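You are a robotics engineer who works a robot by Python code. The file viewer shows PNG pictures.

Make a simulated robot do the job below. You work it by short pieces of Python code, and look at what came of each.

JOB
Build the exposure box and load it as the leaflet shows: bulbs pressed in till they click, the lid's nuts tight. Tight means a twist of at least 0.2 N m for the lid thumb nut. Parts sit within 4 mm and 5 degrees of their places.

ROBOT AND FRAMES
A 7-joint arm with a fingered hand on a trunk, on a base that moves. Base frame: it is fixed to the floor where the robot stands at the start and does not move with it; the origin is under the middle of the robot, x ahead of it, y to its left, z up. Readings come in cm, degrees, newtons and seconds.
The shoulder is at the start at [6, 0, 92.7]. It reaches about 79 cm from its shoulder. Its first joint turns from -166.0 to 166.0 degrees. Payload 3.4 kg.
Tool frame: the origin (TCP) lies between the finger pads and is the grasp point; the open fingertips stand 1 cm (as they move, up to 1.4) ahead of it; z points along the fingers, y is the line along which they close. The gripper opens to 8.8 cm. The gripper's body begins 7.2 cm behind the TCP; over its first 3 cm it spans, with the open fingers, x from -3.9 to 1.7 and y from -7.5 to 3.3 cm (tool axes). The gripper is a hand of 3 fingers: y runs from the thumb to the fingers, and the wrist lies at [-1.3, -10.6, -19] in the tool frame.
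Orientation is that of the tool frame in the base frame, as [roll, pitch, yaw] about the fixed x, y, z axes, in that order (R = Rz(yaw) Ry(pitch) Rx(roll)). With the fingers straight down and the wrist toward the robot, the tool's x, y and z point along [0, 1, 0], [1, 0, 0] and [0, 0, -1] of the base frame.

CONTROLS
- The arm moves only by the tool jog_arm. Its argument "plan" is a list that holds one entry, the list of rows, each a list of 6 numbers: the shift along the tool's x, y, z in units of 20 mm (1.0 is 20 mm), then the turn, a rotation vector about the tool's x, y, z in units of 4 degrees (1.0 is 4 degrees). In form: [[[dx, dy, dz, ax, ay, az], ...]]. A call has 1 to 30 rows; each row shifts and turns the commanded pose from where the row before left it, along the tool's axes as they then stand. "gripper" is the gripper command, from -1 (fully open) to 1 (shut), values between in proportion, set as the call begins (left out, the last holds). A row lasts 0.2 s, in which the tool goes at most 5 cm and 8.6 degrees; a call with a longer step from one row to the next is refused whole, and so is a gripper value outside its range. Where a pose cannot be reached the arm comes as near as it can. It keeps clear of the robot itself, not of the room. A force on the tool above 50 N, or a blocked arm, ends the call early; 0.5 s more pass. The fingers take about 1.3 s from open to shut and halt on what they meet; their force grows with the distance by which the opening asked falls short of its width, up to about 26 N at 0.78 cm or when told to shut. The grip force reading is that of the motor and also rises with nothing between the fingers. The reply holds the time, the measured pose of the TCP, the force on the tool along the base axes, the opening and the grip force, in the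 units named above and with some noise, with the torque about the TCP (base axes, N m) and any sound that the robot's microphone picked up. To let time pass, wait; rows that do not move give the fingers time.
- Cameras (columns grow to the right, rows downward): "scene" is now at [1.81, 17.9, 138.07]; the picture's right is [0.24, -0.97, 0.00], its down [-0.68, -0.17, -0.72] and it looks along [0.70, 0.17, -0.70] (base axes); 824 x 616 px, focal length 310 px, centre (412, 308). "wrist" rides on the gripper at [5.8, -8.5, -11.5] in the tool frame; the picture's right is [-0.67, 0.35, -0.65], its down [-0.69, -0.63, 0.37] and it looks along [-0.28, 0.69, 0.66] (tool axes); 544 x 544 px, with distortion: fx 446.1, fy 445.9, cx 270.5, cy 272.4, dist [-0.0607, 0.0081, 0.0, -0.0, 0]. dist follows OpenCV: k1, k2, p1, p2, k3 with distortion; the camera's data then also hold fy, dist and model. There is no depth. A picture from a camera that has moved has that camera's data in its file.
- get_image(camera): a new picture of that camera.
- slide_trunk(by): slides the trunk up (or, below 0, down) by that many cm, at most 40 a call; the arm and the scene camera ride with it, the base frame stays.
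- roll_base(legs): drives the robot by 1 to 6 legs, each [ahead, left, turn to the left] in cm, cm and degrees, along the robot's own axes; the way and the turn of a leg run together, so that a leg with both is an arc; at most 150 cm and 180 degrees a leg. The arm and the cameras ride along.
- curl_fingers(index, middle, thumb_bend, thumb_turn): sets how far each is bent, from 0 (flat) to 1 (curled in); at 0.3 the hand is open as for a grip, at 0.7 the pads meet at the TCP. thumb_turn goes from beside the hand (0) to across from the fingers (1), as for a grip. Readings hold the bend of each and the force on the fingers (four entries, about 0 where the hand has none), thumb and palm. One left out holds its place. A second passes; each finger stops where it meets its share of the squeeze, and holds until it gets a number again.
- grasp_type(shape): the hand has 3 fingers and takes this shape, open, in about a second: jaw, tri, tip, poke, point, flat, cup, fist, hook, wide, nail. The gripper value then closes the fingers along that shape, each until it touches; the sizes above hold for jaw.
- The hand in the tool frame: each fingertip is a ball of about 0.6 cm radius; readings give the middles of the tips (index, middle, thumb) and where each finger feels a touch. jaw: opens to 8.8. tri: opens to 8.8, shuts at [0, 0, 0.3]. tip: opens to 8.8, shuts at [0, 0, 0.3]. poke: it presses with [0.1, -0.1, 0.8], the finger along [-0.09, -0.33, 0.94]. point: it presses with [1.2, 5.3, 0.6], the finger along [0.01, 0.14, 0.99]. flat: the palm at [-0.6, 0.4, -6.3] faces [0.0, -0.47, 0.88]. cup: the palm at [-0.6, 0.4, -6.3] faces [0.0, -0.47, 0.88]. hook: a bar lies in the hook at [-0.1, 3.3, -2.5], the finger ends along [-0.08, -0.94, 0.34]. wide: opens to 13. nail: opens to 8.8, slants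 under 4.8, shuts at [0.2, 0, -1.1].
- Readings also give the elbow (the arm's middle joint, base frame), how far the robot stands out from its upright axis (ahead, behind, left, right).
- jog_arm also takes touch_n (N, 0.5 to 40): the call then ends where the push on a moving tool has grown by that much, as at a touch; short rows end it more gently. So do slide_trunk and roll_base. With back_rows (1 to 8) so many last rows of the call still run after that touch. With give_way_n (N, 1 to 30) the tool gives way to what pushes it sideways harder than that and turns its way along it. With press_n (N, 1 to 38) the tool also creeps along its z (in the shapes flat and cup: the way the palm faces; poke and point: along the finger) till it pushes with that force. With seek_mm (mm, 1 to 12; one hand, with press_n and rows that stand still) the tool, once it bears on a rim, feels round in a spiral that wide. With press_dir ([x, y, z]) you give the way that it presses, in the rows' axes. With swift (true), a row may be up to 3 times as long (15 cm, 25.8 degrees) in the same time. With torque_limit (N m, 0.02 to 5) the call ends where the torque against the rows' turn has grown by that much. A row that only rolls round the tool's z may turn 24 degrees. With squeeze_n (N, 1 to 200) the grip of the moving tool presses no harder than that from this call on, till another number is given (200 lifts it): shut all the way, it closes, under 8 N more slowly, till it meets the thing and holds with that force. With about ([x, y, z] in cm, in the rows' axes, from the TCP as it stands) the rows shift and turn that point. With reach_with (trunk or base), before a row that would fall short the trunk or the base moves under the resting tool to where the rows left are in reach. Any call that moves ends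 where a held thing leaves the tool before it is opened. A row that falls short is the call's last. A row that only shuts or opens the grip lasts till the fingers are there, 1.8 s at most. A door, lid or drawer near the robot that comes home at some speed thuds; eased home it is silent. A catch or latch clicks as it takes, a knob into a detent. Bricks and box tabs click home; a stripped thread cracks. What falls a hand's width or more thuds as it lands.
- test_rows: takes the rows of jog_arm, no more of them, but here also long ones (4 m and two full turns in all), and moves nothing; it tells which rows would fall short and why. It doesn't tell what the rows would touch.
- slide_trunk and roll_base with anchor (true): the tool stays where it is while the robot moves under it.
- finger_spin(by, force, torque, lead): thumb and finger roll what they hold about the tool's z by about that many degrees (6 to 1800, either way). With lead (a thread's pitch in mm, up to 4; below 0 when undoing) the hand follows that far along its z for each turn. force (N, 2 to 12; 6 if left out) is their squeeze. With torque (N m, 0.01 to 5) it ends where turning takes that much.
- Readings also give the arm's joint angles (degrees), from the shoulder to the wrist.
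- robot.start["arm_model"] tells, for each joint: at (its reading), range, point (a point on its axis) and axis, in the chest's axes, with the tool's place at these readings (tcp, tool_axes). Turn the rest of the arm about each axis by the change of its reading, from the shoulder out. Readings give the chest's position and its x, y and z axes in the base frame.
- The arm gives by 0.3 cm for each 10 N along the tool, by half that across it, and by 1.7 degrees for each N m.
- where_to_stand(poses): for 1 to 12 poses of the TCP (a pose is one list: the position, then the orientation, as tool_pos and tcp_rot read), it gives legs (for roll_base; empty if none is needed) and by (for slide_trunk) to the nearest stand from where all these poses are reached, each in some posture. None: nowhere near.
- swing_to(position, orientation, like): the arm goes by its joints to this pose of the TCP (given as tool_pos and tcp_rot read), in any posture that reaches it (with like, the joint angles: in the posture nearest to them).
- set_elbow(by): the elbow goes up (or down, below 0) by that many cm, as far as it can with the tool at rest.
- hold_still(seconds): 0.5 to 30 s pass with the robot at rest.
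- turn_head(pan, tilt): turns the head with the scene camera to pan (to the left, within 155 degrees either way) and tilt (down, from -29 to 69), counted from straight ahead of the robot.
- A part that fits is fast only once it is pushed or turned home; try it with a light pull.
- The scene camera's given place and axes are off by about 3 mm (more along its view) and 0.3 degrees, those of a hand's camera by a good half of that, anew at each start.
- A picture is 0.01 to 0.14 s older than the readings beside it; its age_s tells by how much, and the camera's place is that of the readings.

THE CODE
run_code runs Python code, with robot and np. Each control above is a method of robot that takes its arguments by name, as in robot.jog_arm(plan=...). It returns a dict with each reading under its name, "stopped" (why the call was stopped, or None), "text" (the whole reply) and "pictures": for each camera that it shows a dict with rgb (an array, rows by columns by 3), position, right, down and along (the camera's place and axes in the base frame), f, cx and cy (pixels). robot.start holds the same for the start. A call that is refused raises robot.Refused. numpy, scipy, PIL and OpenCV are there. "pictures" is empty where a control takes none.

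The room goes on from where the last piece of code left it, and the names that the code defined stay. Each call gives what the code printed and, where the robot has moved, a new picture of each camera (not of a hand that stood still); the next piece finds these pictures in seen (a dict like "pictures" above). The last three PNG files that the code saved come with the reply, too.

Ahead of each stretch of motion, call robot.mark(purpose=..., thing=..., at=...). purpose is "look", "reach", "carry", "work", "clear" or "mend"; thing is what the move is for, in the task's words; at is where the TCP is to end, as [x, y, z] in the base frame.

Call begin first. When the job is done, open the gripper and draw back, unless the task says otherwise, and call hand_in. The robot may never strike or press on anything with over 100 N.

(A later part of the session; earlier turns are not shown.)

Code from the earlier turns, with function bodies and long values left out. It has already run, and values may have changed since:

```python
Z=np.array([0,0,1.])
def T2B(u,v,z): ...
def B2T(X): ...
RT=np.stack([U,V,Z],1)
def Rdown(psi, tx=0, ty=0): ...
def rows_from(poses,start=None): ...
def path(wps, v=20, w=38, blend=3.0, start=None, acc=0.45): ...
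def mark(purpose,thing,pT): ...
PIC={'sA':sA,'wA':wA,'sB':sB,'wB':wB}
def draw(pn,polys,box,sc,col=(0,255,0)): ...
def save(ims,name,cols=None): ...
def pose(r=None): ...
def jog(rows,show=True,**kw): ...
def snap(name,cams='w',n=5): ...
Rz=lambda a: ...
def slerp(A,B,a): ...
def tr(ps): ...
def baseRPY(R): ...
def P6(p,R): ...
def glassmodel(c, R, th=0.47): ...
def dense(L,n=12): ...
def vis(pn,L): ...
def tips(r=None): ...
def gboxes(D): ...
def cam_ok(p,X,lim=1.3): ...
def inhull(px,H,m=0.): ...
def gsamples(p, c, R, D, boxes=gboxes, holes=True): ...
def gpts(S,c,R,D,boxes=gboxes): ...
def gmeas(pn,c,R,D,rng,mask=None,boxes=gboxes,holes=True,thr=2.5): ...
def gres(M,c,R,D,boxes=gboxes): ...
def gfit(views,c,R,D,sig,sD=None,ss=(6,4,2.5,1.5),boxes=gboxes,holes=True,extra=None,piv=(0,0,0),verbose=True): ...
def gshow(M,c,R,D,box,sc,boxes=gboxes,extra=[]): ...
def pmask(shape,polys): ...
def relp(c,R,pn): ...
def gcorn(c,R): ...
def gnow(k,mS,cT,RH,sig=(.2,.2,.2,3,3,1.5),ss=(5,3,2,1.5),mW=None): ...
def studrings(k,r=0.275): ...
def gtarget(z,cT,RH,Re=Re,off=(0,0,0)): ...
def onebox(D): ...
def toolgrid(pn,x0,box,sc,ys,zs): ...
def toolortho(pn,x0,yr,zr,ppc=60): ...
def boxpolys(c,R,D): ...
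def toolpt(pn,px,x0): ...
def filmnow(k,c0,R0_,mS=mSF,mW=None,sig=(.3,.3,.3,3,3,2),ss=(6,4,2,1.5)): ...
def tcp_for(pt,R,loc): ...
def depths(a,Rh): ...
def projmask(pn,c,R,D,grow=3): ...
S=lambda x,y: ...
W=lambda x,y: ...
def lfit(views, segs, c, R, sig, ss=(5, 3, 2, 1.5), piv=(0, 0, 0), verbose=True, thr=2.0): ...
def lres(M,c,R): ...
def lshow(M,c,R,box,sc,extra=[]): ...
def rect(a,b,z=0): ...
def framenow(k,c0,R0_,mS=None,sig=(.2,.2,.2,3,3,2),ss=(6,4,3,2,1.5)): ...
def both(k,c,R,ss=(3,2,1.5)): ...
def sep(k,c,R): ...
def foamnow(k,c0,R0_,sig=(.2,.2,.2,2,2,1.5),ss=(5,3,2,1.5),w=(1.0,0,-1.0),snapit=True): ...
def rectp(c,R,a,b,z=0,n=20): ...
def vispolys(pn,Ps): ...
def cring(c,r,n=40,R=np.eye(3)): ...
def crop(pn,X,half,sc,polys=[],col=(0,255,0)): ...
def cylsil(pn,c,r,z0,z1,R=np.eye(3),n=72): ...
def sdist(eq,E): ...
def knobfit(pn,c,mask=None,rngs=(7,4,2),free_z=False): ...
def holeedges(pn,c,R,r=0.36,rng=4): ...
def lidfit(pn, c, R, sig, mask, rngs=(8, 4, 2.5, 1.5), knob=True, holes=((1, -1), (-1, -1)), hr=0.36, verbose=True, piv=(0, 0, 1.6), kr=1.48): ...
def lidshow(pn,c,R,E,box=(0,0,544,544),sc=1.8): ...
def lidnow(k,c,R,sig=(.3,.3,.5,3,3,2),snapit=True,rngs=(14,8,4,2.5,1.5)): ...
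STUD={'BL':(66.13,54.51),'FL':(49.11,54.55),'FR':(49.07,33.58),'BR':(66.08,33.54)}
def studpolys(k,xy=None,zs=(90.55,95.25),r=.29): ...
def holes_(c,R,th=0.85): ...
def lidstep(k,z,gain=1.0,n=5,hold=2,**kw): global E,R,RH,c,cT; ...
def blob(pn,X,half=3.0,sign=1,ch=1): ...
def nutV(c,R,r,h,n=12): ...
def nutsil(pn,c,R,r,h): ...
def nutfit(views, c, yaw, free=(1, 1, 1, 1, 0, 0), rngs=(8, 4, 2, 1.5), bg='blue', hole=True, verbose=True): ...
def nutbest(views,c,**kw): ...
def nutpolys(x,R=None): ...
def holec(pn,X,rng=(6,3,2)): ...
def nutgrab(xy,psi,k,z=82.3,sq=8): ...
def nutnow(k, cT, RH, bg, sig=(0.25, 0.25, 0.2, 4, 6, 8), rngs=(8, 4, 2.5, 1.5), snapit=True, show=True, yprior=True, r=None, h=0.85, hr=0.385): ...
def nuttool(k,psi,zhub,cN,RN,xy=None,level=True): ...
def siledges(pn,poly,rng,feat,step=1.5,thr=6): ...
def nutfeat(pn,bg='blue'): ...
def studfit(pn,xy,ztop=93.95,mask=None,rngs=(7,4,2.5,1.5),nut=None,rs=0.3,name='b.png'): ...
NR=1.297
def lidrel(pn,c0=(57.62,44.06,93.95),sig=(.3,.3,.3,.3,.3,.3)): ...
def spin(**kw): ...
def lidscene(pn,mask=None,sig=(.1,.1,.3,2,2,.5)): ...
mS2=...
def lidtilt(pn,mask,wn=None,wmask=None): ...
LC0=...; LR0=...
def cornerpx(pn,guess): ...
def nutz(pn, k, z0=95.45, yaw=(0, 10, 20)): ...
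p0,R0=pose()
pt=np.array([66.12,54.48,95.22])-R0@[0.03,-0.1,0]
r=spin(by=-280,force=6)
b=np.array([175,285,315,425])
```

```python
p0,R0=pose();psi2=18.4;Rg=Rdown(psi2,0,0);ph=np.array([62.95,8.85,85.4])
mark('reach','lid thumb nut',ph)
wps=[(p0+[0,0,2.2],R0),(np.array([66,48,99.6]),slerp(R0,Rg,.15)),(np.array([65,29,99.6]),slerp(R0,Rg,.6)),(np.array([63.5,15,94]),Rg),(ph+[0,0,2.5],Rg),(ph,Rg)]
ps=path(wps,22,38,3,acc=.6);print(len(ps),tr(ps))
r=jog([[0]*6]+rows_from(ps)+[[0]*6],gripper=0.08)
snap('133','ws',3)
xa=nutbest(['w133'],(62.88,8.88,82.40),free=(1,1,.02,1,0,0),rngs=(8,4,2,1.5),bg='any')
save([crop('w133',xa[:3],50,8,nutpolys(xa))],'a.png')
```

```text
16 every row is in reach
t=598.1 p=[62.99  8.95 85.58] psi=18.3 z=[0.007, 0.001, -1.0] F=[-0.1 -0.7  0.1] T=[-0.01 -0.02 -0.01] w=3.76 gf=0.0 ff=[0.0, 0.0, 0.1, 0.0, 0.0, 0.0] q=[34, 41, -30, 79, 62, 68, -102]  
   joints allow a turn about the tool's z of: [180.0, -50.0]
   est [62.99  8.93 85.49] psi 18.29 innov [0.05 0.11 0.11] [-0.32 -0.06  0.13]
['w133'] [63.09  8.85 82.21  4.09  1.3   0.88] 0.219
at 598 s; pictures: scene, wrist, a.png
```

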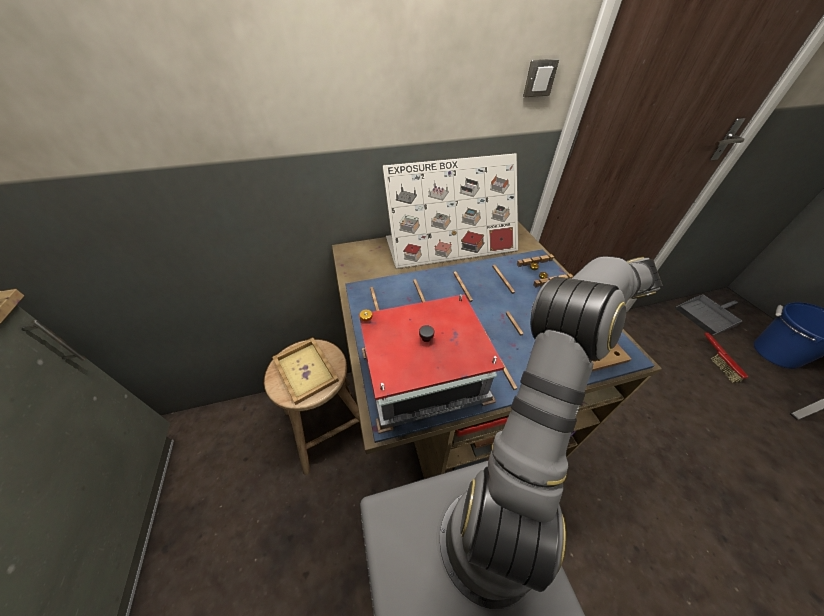

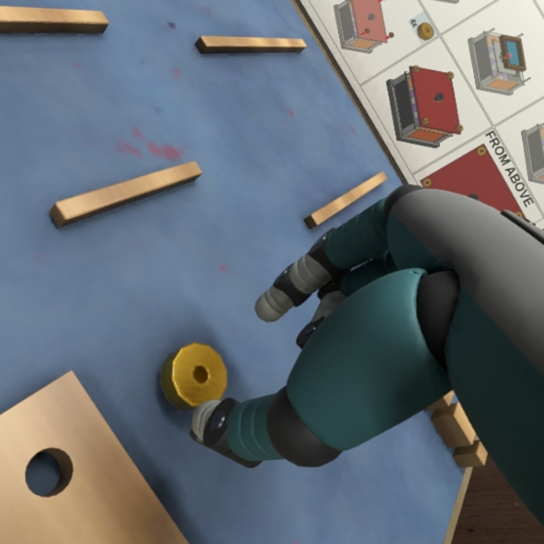

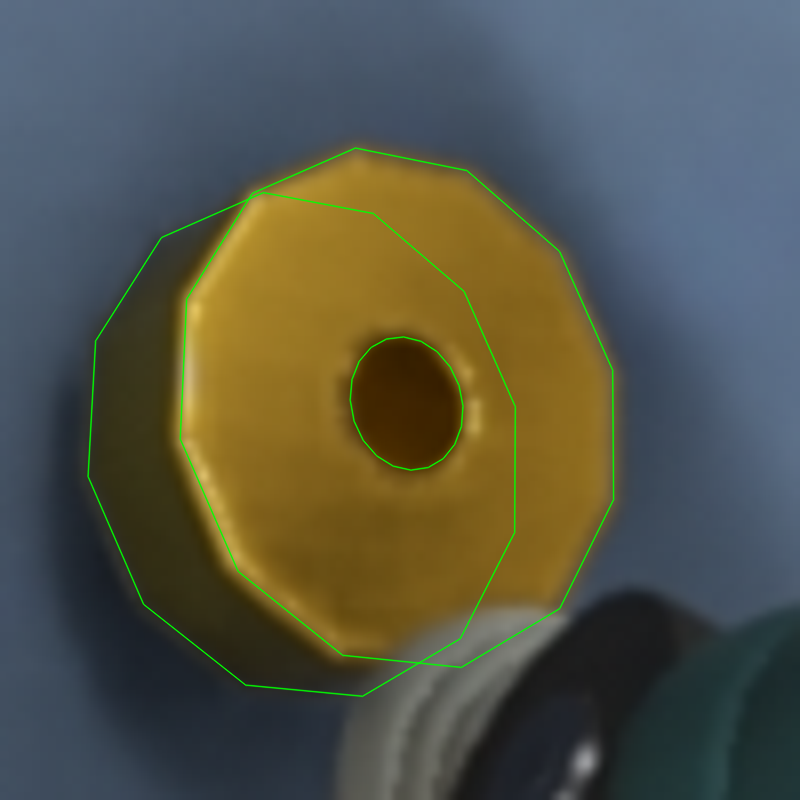

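```python
r=nutgrab((62.96,8.88),19.0,'134',z=82.3)
cN,RN=nutnow('134',np.array([.06,-.18,-.15]),Rdown(19,0,0).T@Rz(4),'any',snapit=False,rngs=(8,5,3,2,1.5),hr=.34)
```

```text
t=599.9 p=[63.04  8.88 82.25] psi=18.8 z=[-0.004, 0.002, -1.0] F=[-0.4 -0.2 -0.3] T=[ 0.01 -0.02  0.01] w=3.76 gf=0.1 ff=[0.0, 0.0, 0.0, 0.0, 0.0, 0.1] q=[35, 45, -28, 80, 64, 65, -105]  
   joints allow a turn about the tool's z of: [180.0, -50.0]
   est [63.05  8.84 82.26] psi 18.92 innov [-0.01 -0.04 -0.08] [0.19 0.25 0.18]
t=601.5 p=[63.06  8.86 82.26] psi=18.8 z=[-0.004, 0.002, -1.0] F=[-0.2 -0.1  0.6] T=[-0.01 -0.02 -0.04] w=1.84 gf=8.0 ff=[7.5, 0.0, 0.1, 0.0, 7.5, 0.0] q=[35, 45, -28, 80, 64, 65, -105]  
   mean force: [0.18, -0.13, -0.23] | touch: [[-0.06, 0.99, 0.47], -, [0.13, -1.38, 0.17]] | joints allow a turn about the tool's z of: [180.0, -50.0]
   est [63.05  8.83 82.25] psi 18.89 innov [ 0.01 -0.04 -0.03] [0.11 0.13 0.1 ]
[[-0.06, 1.36, 0.35], [-0.72, -0.29, -4.54], [0.03, -1.79, 0.22]] [[-0.06, 0.99, 0.47], None, [0.13, -1.38, 0.17]]
nut in hand top [ 0.11 -0.15 -0.08] axis [-0.001, 0.002, -1.0] ym -0.21 [(124, -0.17, 0.28), (46, 0.07, 0.07), (56, -0.02, 0.12)] sd [0.02 0.04 0.05 0.88 0.67 1.31] 
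   world top [62.88  8.88 82.34] axis [0.004, -0.002, 1.0] hub [62.87  8.89 80.99]
at 602 s; pictures: scene, wrist, a.png
```

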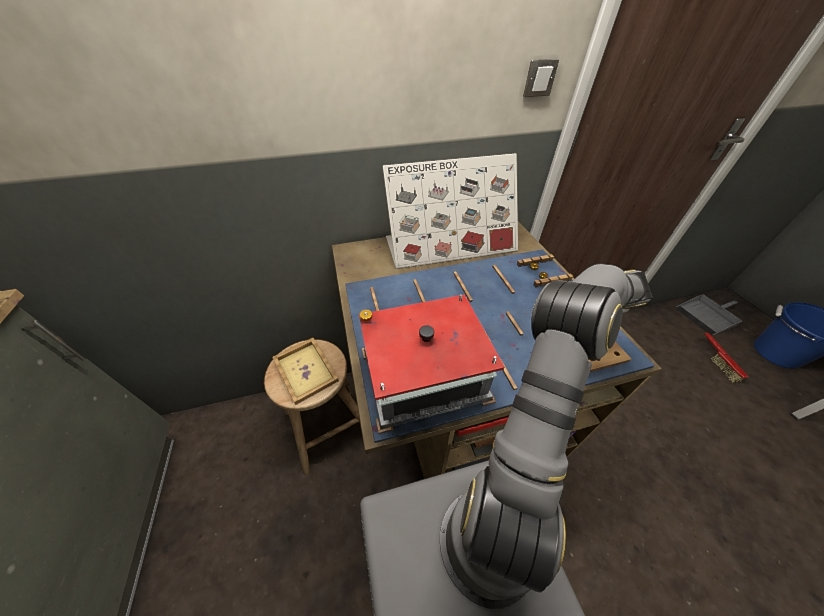

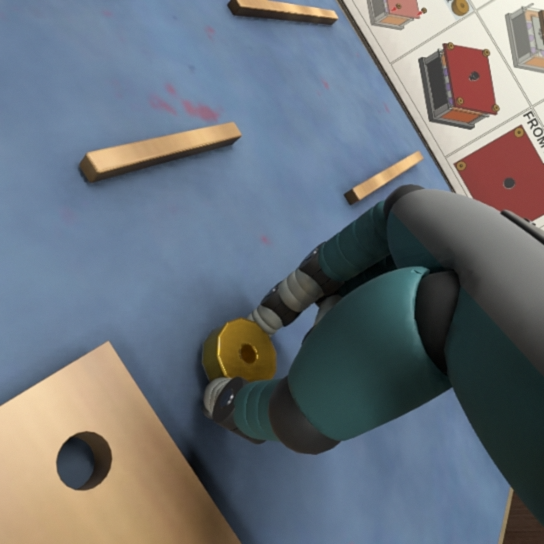

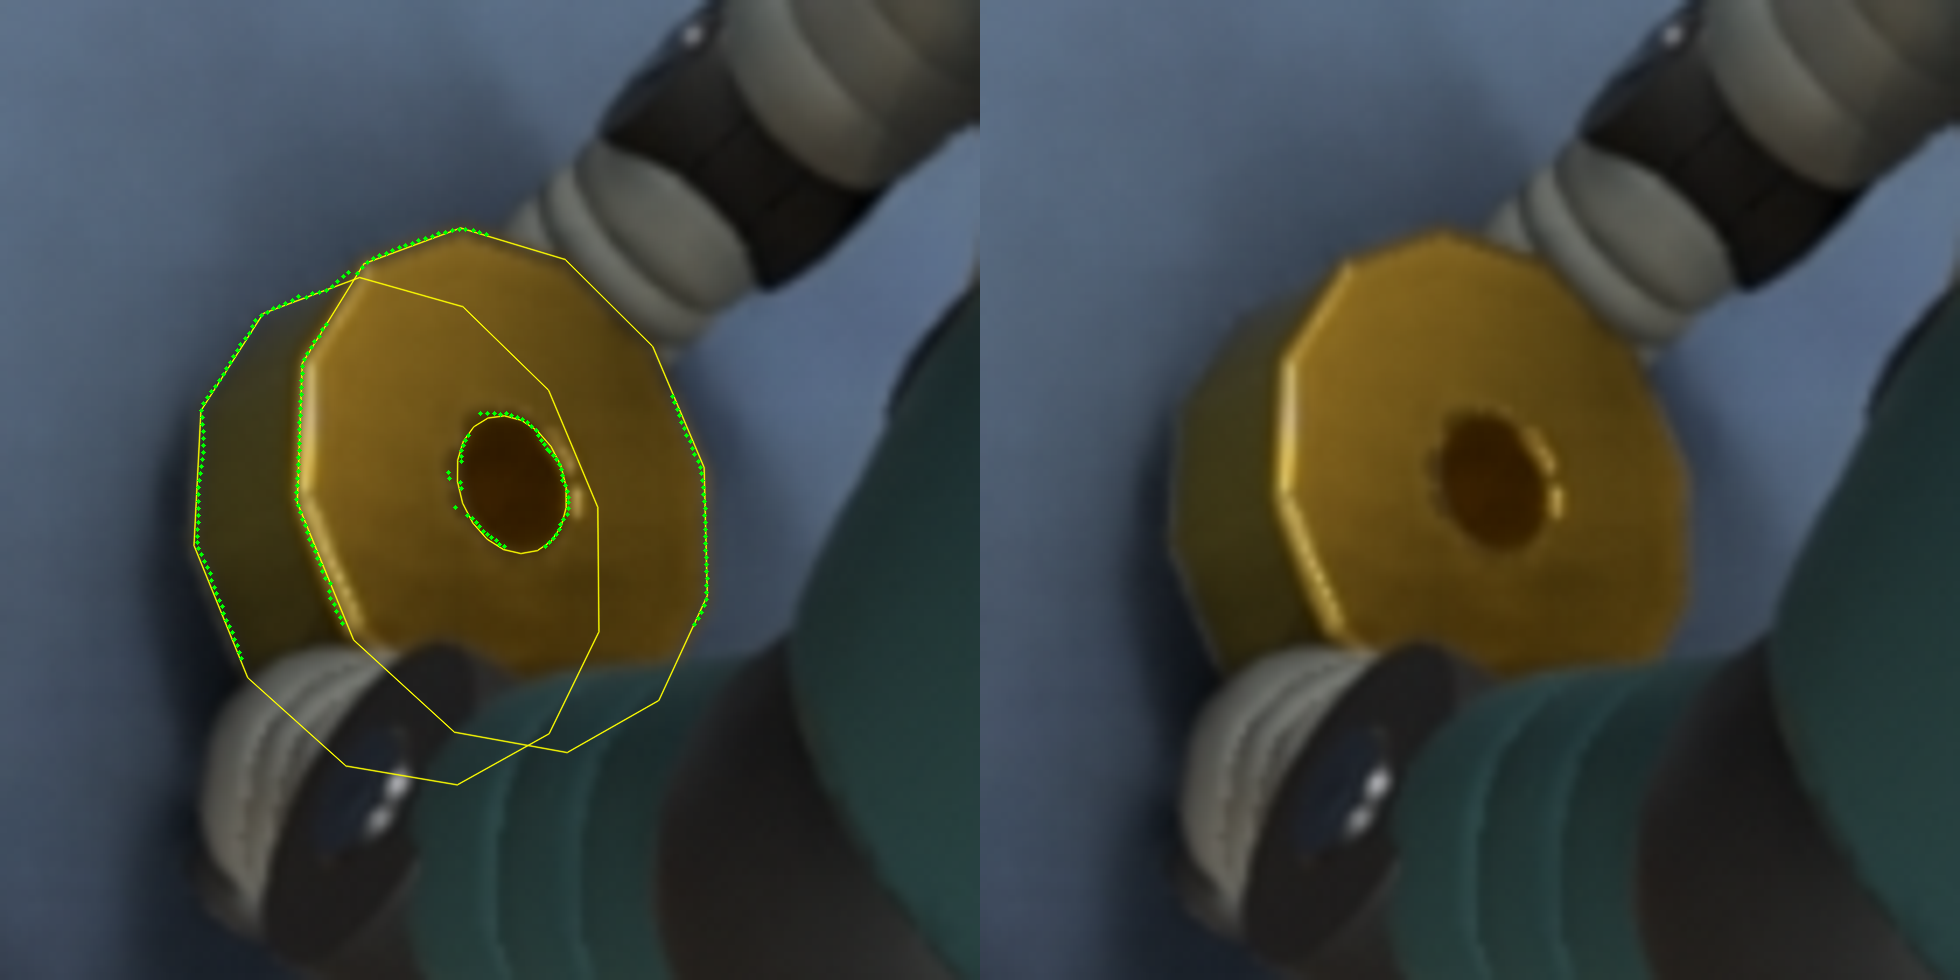

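```python
pt,Rt2=nuttool('FR',38,96.6,cN,RN,level=False);p0,R0=pose()
wps=[(p0+[0,0,3],R0),(np.array([57,19,96]),slerp(R0,Rt2,.5)),(np.array([pt[0]+1.2,pt[1]-3,99.0]),Rt2),(pt,Rt2)]
ps=path(wps,18,38,4,acc=.7);print(len(ps),tr(ps),tr([(pt,Rt2),(pt-[0,0,3],Rt2)]))
mark('carry','lid thumb nut',pt)
r=jog(rows_from(ps)+[[0]*6]*2)
cN,RN=nutnow('135',cN,RN,'any',rngs=(6,4,2.5,1.5),hr=.33)
p,Rt=pose();sx=studfit('w135',STUD['FR'],nut=(p+Rt@cN,Rt@RN))
```

```text
14 every row is in reach every row is in reach
t=605.5 p=[49.25 33.66 97.79] psi=38.2 z=[0.003, -0.009, -1.0] F=[-0.  -0.1 -1.1] T=[-0.01 -0.02 -0.01] w=1.79 gf=8.1 ff=[7.4, 0.0, 0.0, 0.1, 7.4, 0.0] q=[17, -26, -24, 130, 28, 68, -87]  
   mean force: [0.04, 0.06, -0.44] | touch: [[-0.04, 0.97, 0.31], -, [0.18, -1.41, 0.31]] | joints allow a turn about the tool's z of: [10.0, -110.0]
   est [49.22 33.6  97.81] psi 38.12 innov [-0.06  0.02 -0.09] [ 0.18 -0.45 -0.19]
nut in hand top [ 0.21 -0.28 -0.2 ] axis [-0.016, -0.026, -1.0] ym -0.23 [(128, 0.12, 0.21), (49, -0.22, 0.39), (69, -0.04, 0.13)] sd [0.02 0.04 0.05 0.93 0.71 1.27] 
   world top [48.86 33.59 98.01] axis [-0.012, -0.023, 1.0] hub [48.88 33.62 96.66]
stud [49.13 33.5   0.28] 23 54
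at 605 s; pictures: scene, wrist, a.png, b.png
```

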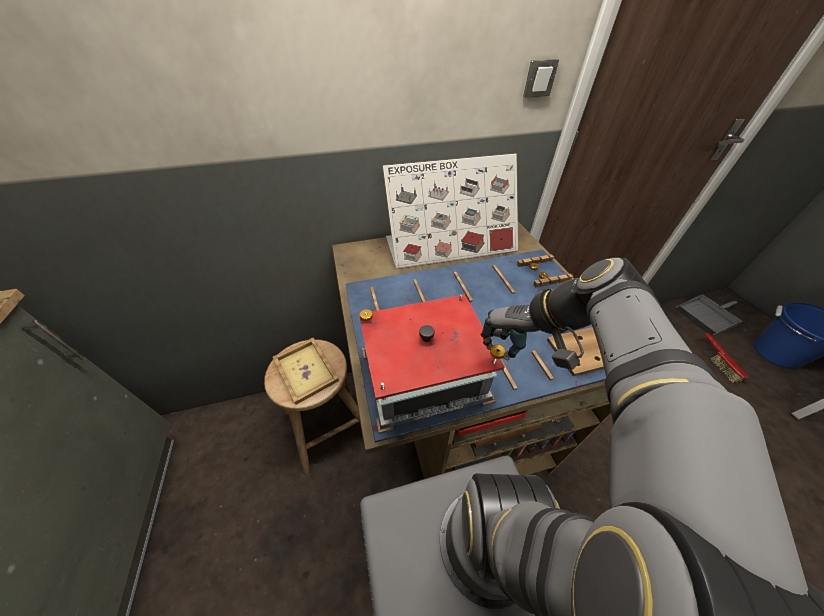

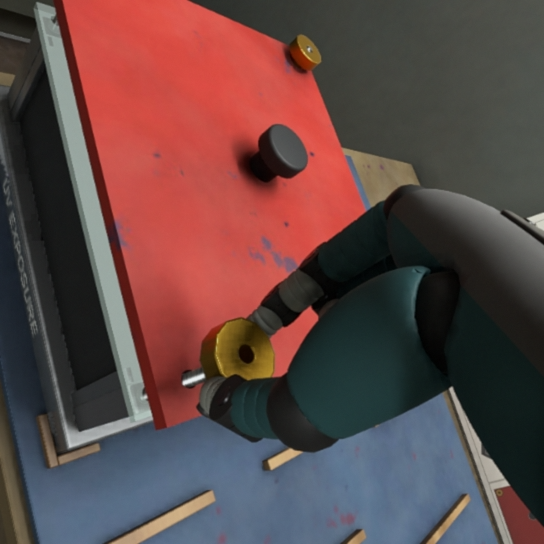

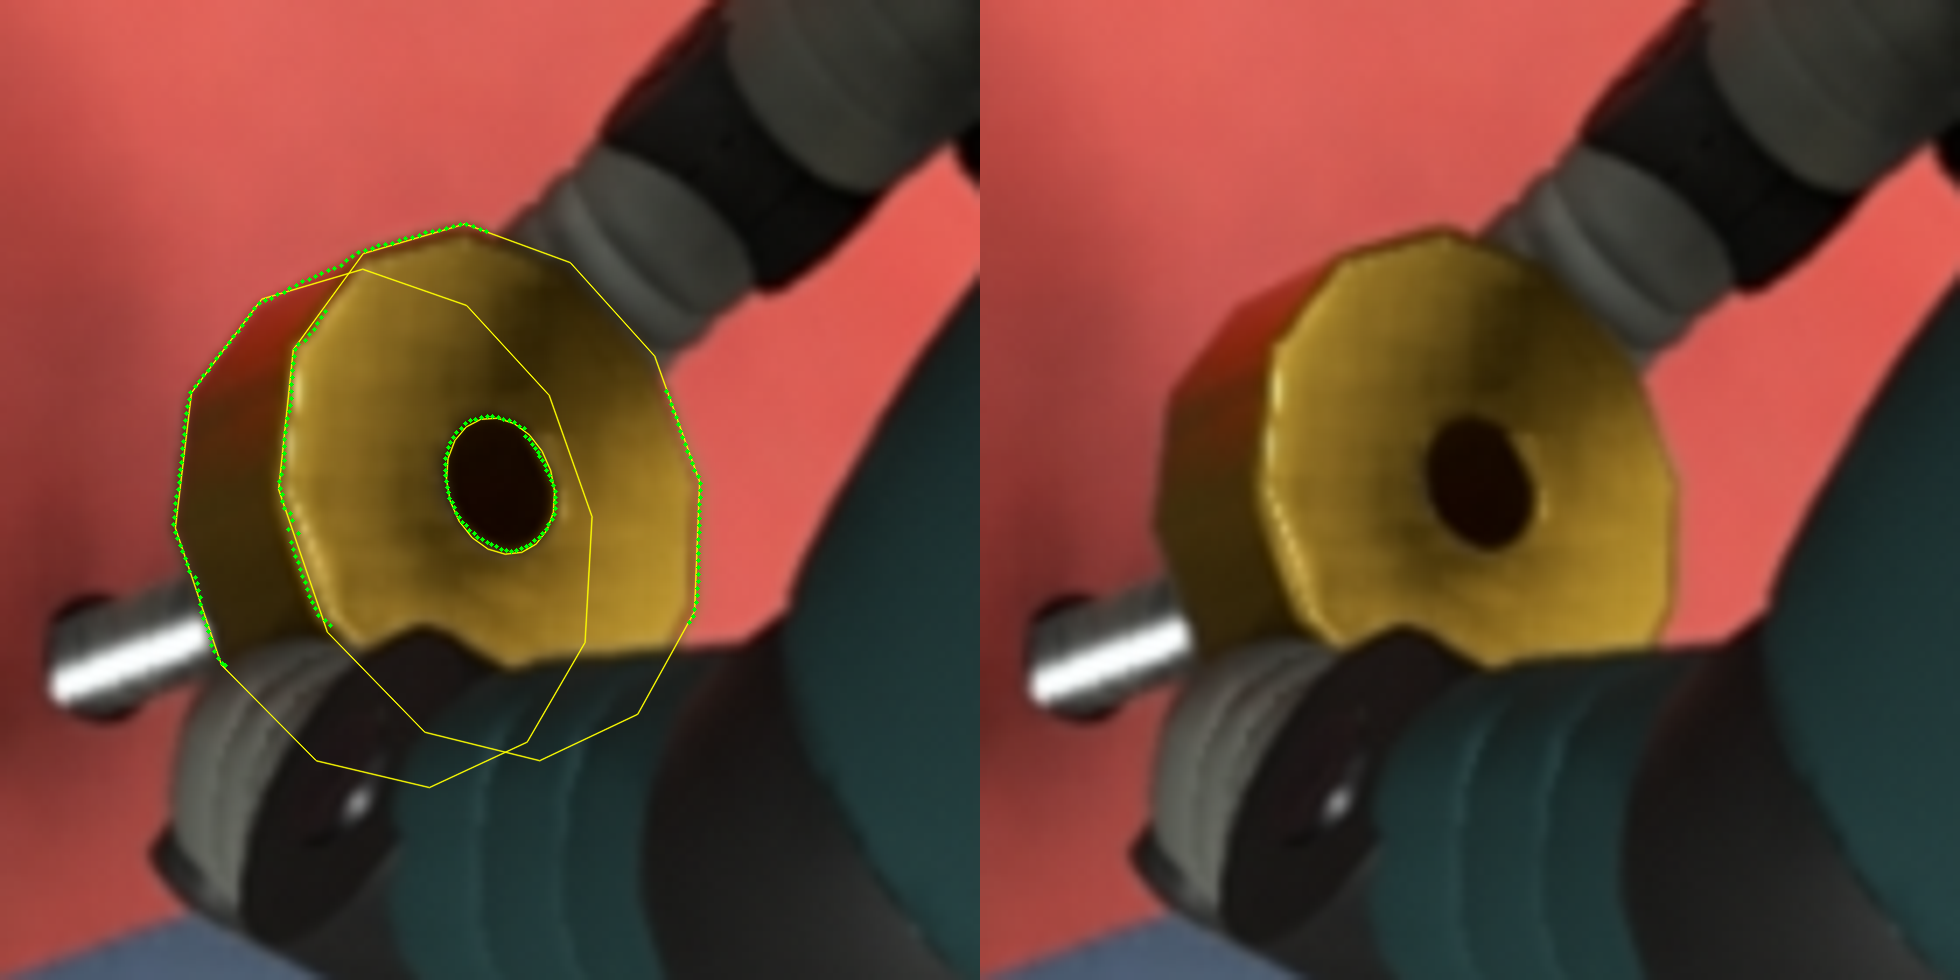

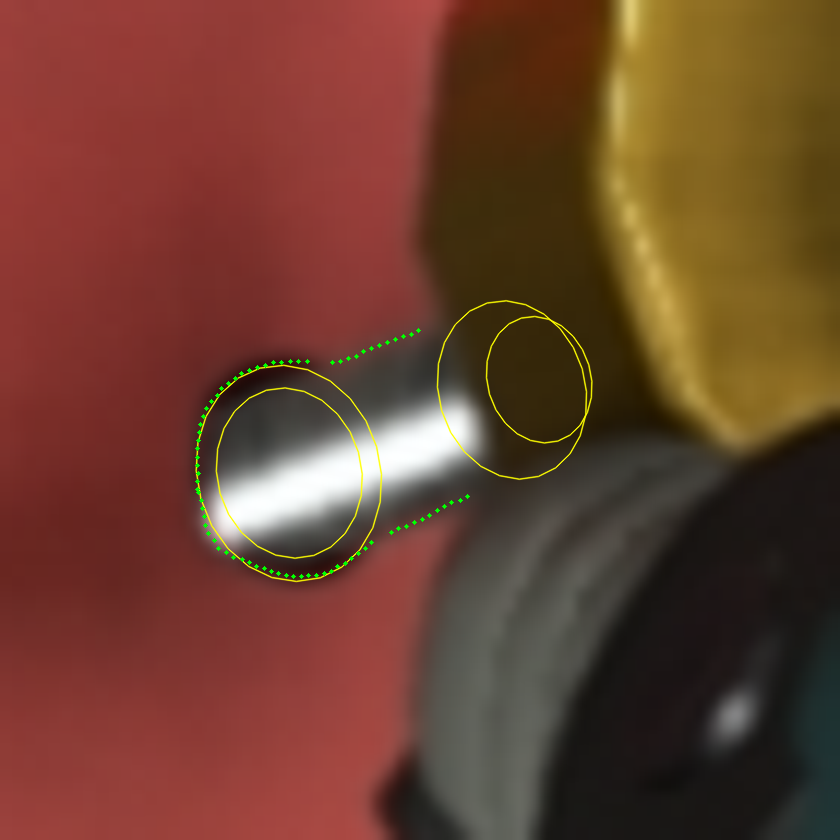

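```python
def fixy(cN,k):
    ft=np.array(PIC['w'+k]['r']['fingertips']);ym=(ft[0,1]+ft[2,1])/2+0.01;d=cN-np.array([5.8,-8.5,-11.5]);return cN+d*(ym-cN[1])/d[1]*0.8
cNf=fixy(cN,'135');print(cNf)
STUD['FR']=(49.12,33.51)
p0,R0=pose();Rt2=Rdown(38,0,0);pt=np.r_[STUD['FR'],95.75]-Rt2@(cNf+[0.01,0.01,1.42]);print(pt-p0)
mark('carry','lid thumb nut',pt)
r=jog(rows_from([(p0+(pt-p0)*[.6,.6,.3],slerp(R0,Rt2,.6)),(p0+(pt-p0)*[1,1,.75],Rt2),(pt,Rt2)])+[[0]*6]*2)
cN,RN=nutnow('136',cN,RN,'any',rngs=(6,4,2.5,1.5),hr=.33,show=False);cNf=fixy(cN,'136')
p,Rt=pose();print('top',p+Rt@cNf);sx=studfit('w136',STUD['FR'],nut=(p+Rt@cN,Rt@RN))
cw=p+Rt@cNf;V=nutV(cw,Rt@RN,NR,.88)
save([crop('s136',(*STUD['FR'],95.8),18,26,[np.r_[V[:12],V[:1]],np.r_[V[12:],V[12:13]],cring(cw,.33,20)]+studpolys('FR',zs=(93.92,95.25))),crop('s136',(*STUD['FR'],95.8),18,26)],'a.png')
```

```text
[ 0.18 -0.24 -0.13]
[ 0.2  -0.1  -0.78]
t=606.5 p=[49.48 33.53 97.04] psi=38.3 z=[-0.006, 0.004, -1.0] F=[ 0.1 -1.3 -0.7] T=[ 0.   -0.03  0.02] w=1.79 gf=7.8 ff=[7.6, 0.0, 0.1, 0.0, 7.6, 0.0] q=[16, -24, -24, 130, 29, 67, -88]  
   mean force: [-0.33, -0.05, -0.34] | touch: [[0.01, 0.94, 0.37], -, [0.04, -1.42, 0.22]] | joints allow a turn about the tool's z of: [20.0, -110.0]
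   est [49.42 33.51 97.03] psi 38.10 innov [ 0.    0.04 -0.01] [ 0.    0.33 -0.26]
nut in hand top [ 0.21 -0.29 -0.22] axis [-0.017, -0.024, -1.0] ym -0.28 [(128, 0.02, 0.15), (48, -0.11, 0.4), (69, -0.09, 0.19)] sd [0.02 0.04 0.04 0.96 0.69 1.28] 
   world top [49.06 33.49 97.25] axis [-0.007, -0.03, 1.0] hub [49.07 33.54 95.9 ]
top [49.08 33.5  97.23]
stud [49.01 33.51  0.3 ] 13 55
at 607 s; pictures: scene, wrist, b.png, a.png
```

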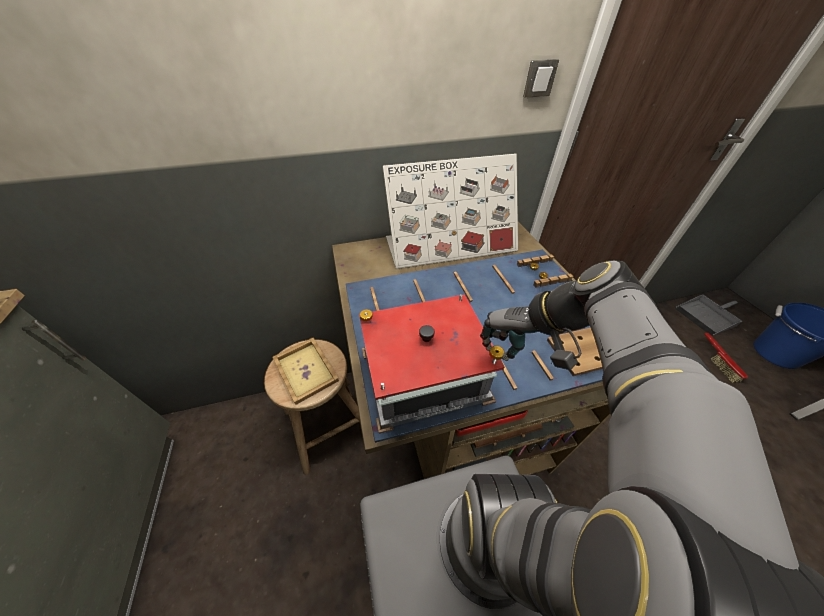

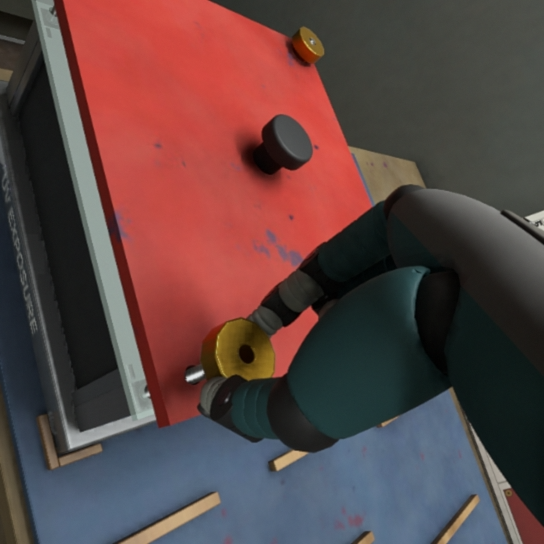

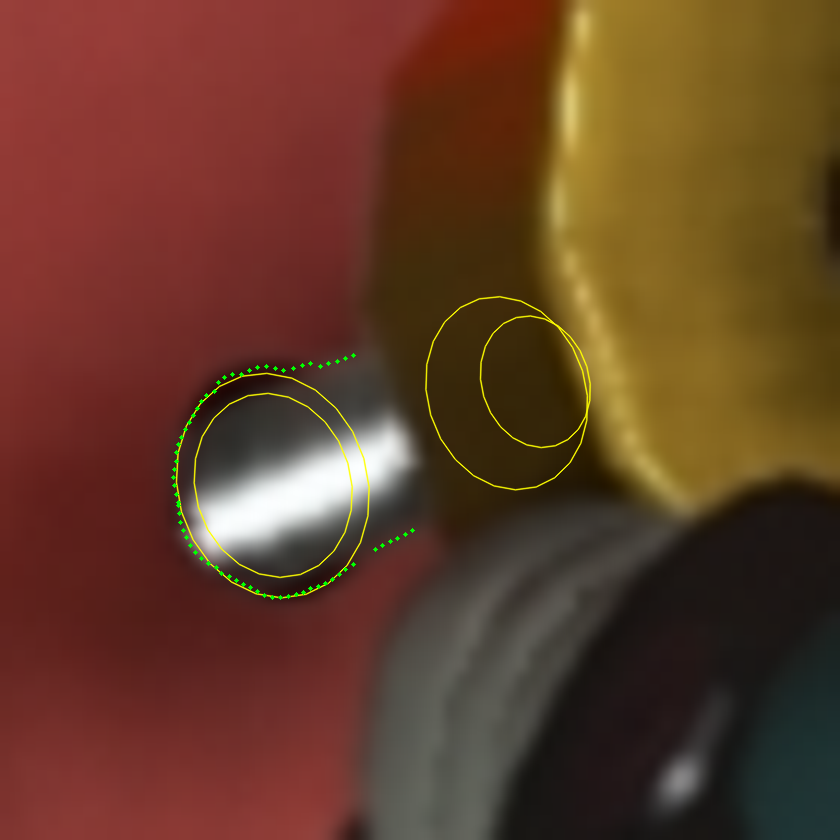

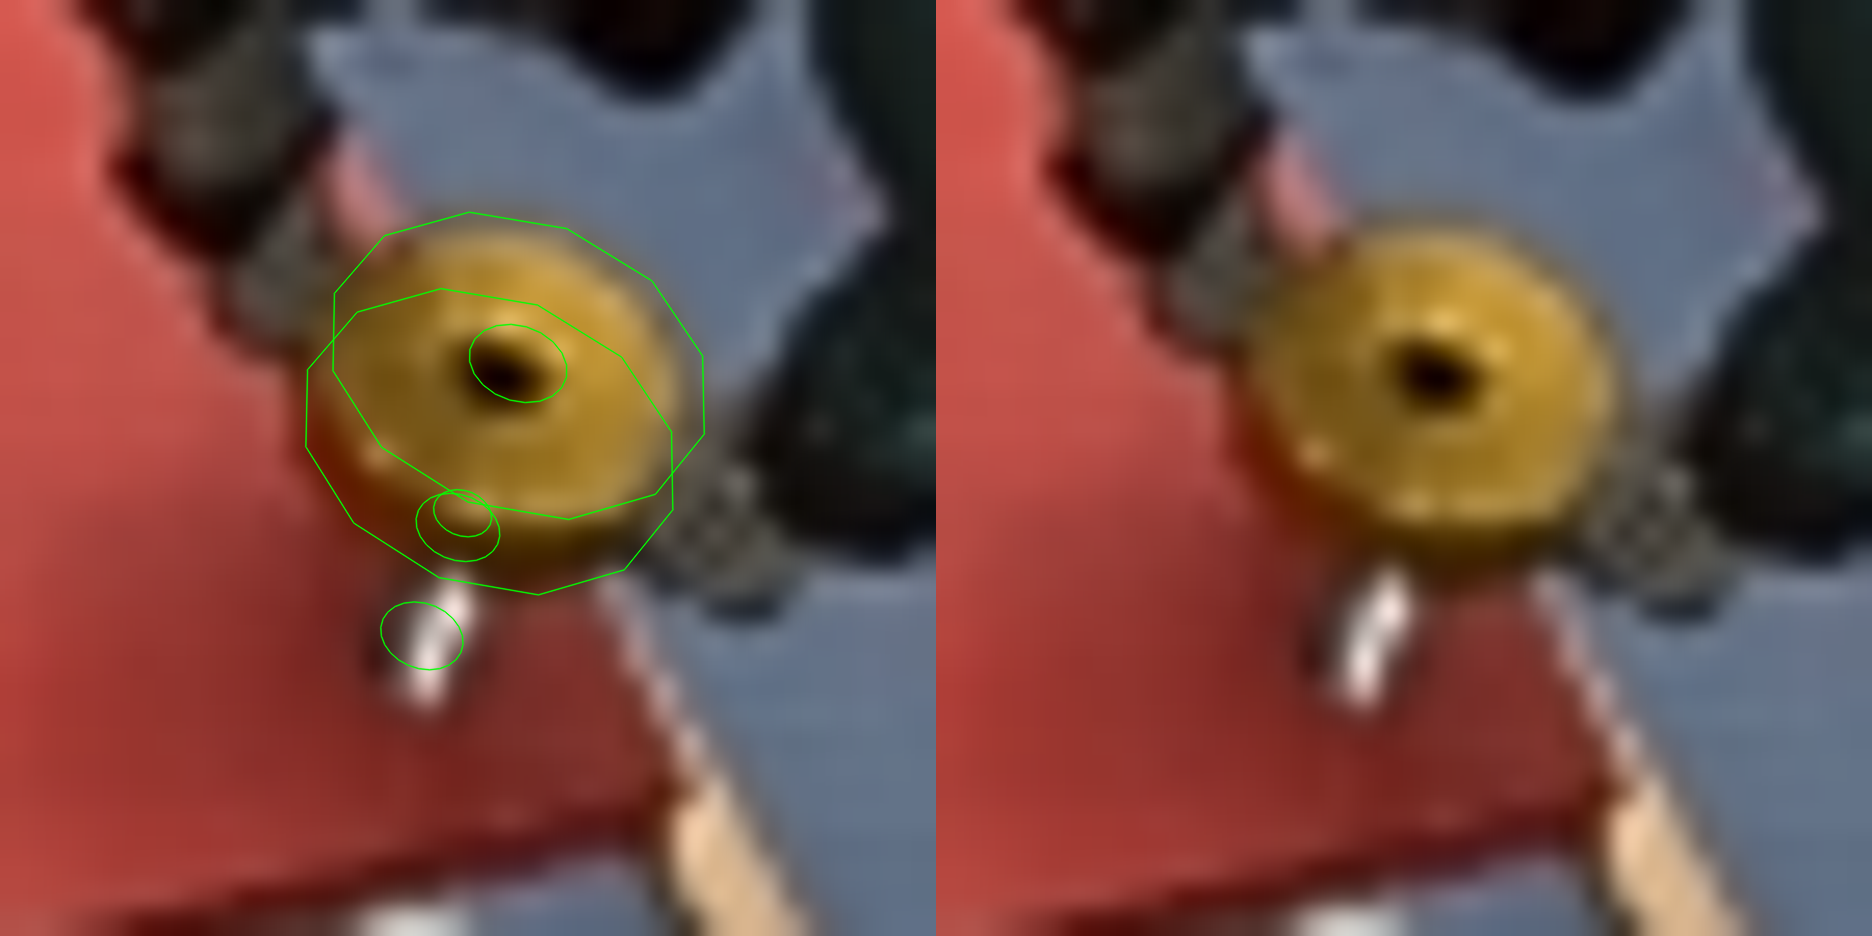

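```python
p0,R0=pose();mark('carry','lid thumb nut',p0+[-.05,-.02,-1.5])
r=jog(rows_from([(p0+[-.05,-.02,-h],R0) for h in (.12,.26,.38,.5,.62,.78,.96,1.14,1.3,1.42,1.54,1.66,1.78)]),touch_n=2)
cN2,RN2=nutnow('137',cN,RN,'any',rngs=(6,4,2.5,1.5),hr=.33)
print(r['fingertips'])
```

```text
Traceback (most recent call last):
  File "code221", line 1, in <module>
    p0,R0=pose();mark('carry','lid thumb nut',p0+[-.05,-.02,-1.5])
                 ~~~~^^^^^^^^^^^^^^^^^^^^^^^^^^^^^^^^^^^^^^^^^^^^^
  File "code9", line 57, in mark
    def mark(purpose,thing,pT): robot.mark(purpose=purpose,thing=thing,at=[round(float(x),1) for x in T2B(*pT)])
                                                                                 ~~~~~^^^
TypeError: only length-1 arrays can be converted to Python scalars
at 607 s; pictures: none, as the robot has not moved
```

```python
V=RT[:,1].copy();print(V,Z,B2T(T2B(1,2,3)))
p0,R0=pose();mark('carry','lid thumb nut',p0+[-.05,-.02,-1.5])
r=jog(rows_from([(p0+[-.05,-.02,-h],R0) for h in (.12,.26,.38,.5,.62,.78,.96,1.14,1.3,1.42,1.54,1.66,1.78)]),touch_n=2)
cN2,RN2=nutnow('137',cN,RN,'any',rngs=(6,4,2.5,1.5),hr=.33)
print(r['fingertips'])
```

```text
[-0.26  0.97  0.  ] [0. 0. 1.] [1. 2. 3.]
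t=609.4 p=[49.28 33.57 95.66] psi=38.3 z=[-0.006, 0.004, -1.0] F=[-0.7 -0.2 -1.7] T=[ 0.02  0.   -0.02] w=1.79 gf=8.0 ff=[7.6, 0.1, 0.1, 0.0, 7.5, 0.0] q=[16, -24, -25, 132, 29, 65, -90] 
   STOP: stopped in row 12: the force on the tool changed by as much as was asked; the commanded pose now lies on the row's line, as far along as the tool got 
   touch: [[-0.01, 1.08, 0.32], -, [0.13, -1.35, 0.18]] | joints allow a turn about the tool's z of: [20.0, -110.0] | stopped in row 12: the force on the tool changed by as much as was asked; the commanded pose now lies on the row's line, as far along as the tool got
   est [49.26 33.55 95.57] psi 38.23 innov [-0.11  0.06  0.31] [ 0.03  0.21 -0.13]
nut in hand top [ 0.17 -0.3  -0.25] axis [-0.037, -0.027, -0.999] ym -0.23 [(121, 0.08, 0.26), (47, -0.09, 0.2), (56, -0.0, 0.21)] sd [0.02 0.04 0.05 0.87 0.68 1.33] 
   world top [48.92 33.5  95.82] axis [0.005, -0.05, 0.999] hub [48.91 33.57 94.47]
[[-0.01, 1.37, 0.46], [-0.75, -0.29, -4.85], [0.03, -1.83, 0.25]]
at 609 s; pictures: scene, wrist, a.png
```

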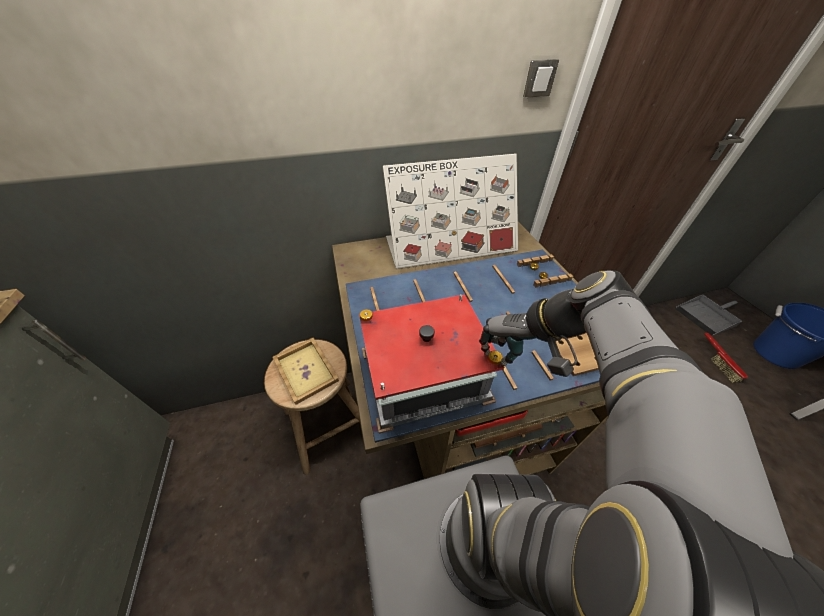

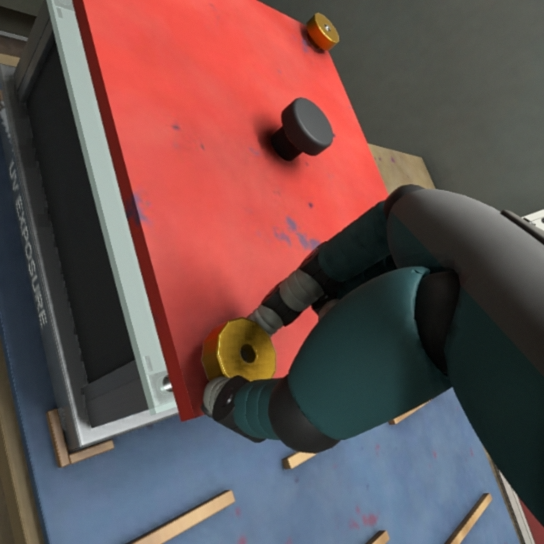

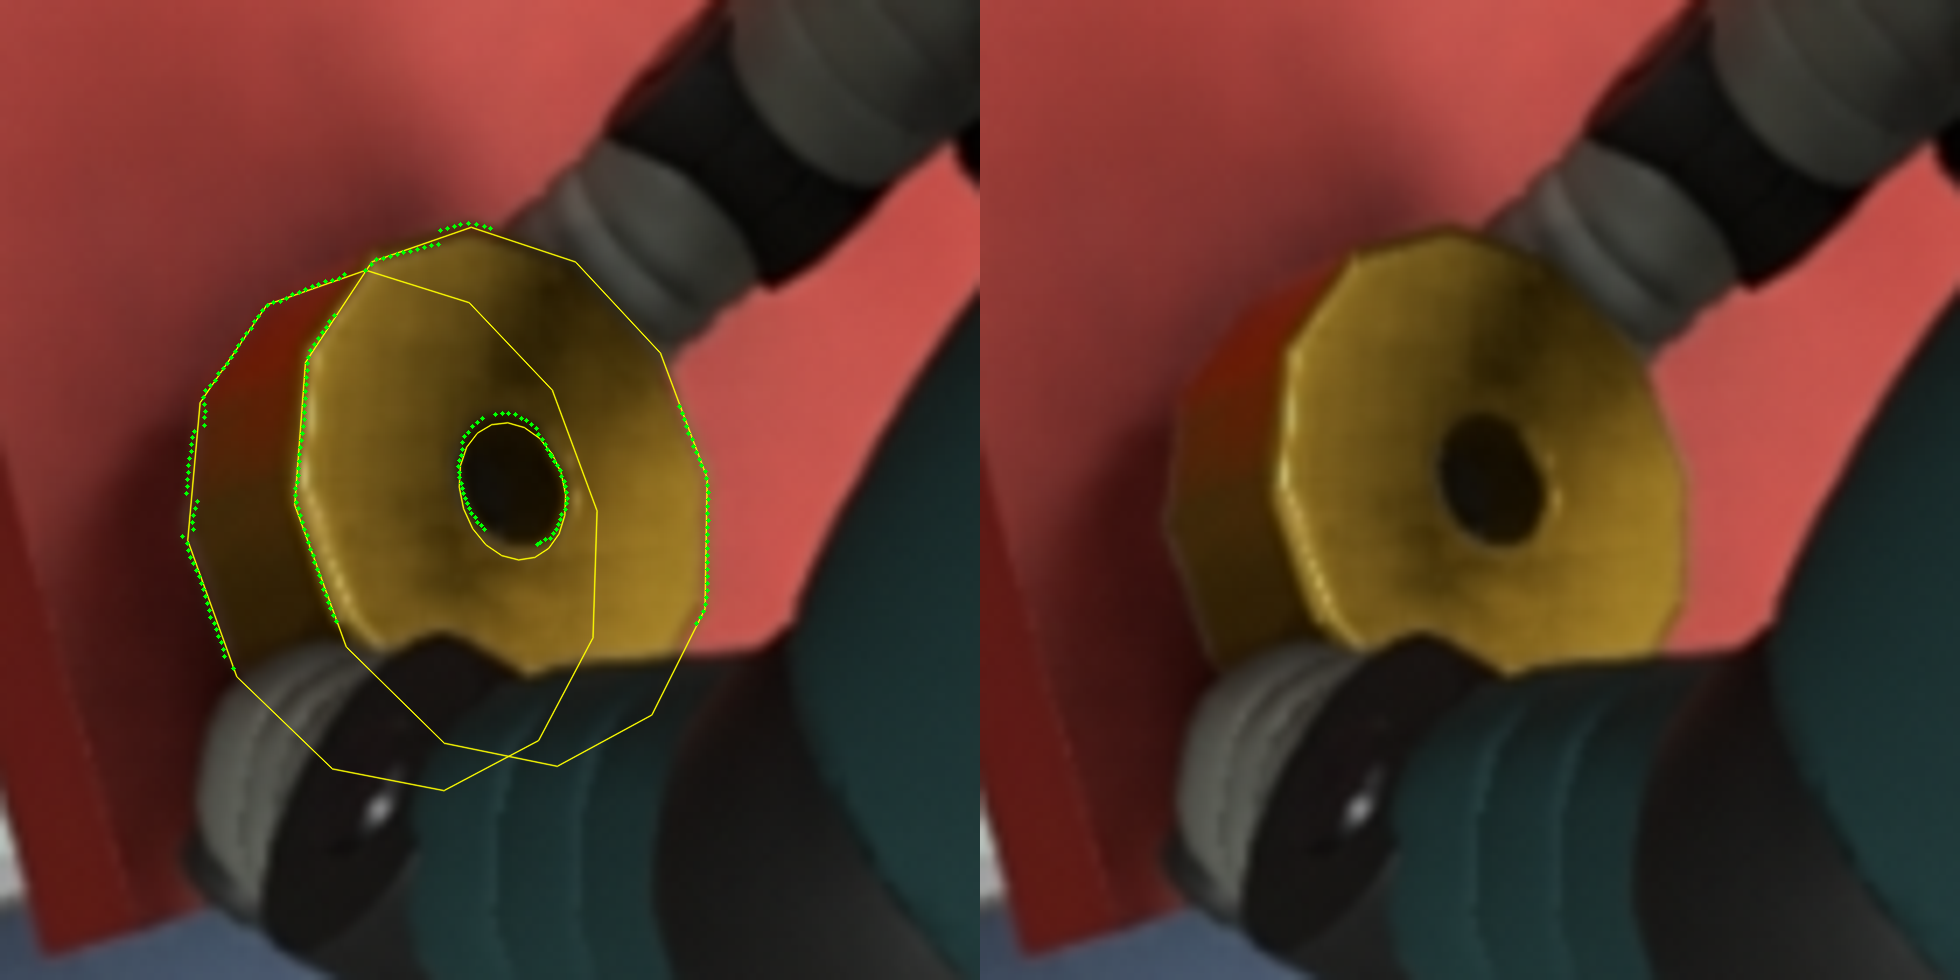

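```python
p0,R0=pose();mark('work','lid thumb nut',p0+[0,0,-.33])
r=spin(by=1200,lead=1.0,torque=0.08,force=6)
print(r['text'].split('\n')[-4:],r['stopped'])
snap('138','ws',3)
mS3=pmask((616,824),[[(478,305),(700,220),(824,616),(500,616),(505,385),(480,368)],[(352,303),(378,303),(378,327),(352,327)],[(452,288),(470,288),(470,305),(452,305)]])
def lidtilt2(pn,mask):
    # top edges: back, left; bottom edge: front (against the glass)
    segs=[((12,10,0),(12,-10,0)),((12,-10,0),(-12,-10,0)),((12,10,-.75),(-12,10,-.75)),((-12,10,0),(-12,-10,0))]
    c,R,Ms=lfit([(pn,mask)],segs,LC0,LR0,(.05,.08,.5,3,3,.2),ss=(4,3,2));print({k:round(float(h[2]),2) for k,h in holes_(c,R,0).items()});return c,R,Ms
for k in ('s123','s134','s137','s138'): c,R,Ms=lidtilt2(k,mS3)
b=np.array([175,285,315,425])
save([draw('w137',[],b,7),draw('w138',[],b,7)],'a.png')
save([draw('w137',[],np.array([0,0,400,460]),2.4),draw('w138',[],np.array([0,0,400,460]),2.4)],'b.png')
```

```text
t=668.7 p=[49.25 33.49 95.35] psi=38.3 z=[-0.006, 0.004, -1.0] F=[ 0.5 -0.3 -0.7] T=[ 0.01 -0.04 -0.01] w=2.22 gf=0.0 ff=[0.0, 0.0, 0.0, 0.0, 0.1, 0.1] q=[16, -24, -25, 132, 30, 64, -90]  
   fingers rolled: 1198.0 | strokes: 30
['contact_force: [0.6, -0.2, -0.7]', 'ft_torque: [0.02, -0.04, -0.01]', 'grip_width: 2.22', 'gripper_force: 0.0', 'finger forces: [0.0, 0.0, 0.0, 0.0, 0.1, 0.1]', 'fingertips: [[0.68, 1.79, 0.37], [-0.74, -0.27, -4.27], [-0.7, -2.01, 0.24]]', 'fingers rolled: 1198.0', 'strokes: 30']
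['chest axes: [[0.967, 0.2548, 0.0008], [-0.2548, 0.967, -0.0004], [-0.0009, 0.0001, 1.0]]', 'head pan, tilt: [-15.0, 46.0]', 'fingers rolled: 1198.0', 'strokes: 30'] None
c [57.6  44.1  93.97] yaw 89.62 n [-0.005, -0.001, 1.0] res [('s123', 191, 0.05)] sd [0.03 0.07 0.11 0.3  0.41 0.16]
{'BL': 94.02, 'FL': 93.93, 'FR': 93.92, 'BR': 94.0}
c [57.59 44.08 93.95] yaw 89.61 n [-0.006, -0.001, 1.0] res [('s134', 191, 0.05)] sd [0.03 0.07 0.11 0.3  0.41 0.16]
{'BL': 94.0, 'FL': 93.91, 'FR': 93.89, 'BR': 93.98}
c [57.59 44.09 93.95] yaw 89.60 n [-0.006, -0.001, 1.0] res [('s137', 189, 0.06)] sd [0.03 0.07 0.11 0.3  0.41 0.16]
{'BL': 94.0, 'FL': 93.91, 'FR': 93.89, 'BR': 93.99}
c [57.59 44.08 93.93] yaw 89.61 n [-0.007, 0.0, 1.0] res [('s138', 189, 0.05)] sd [0.03 0.07 0.11 0.3  0.41 0.16]
{'BL': 93.99, 'FL': 93.88, 'FR': 93.88, 'BR': 93.99}
at 669 s; pictures: scene, wrist, a.png, b.png
```

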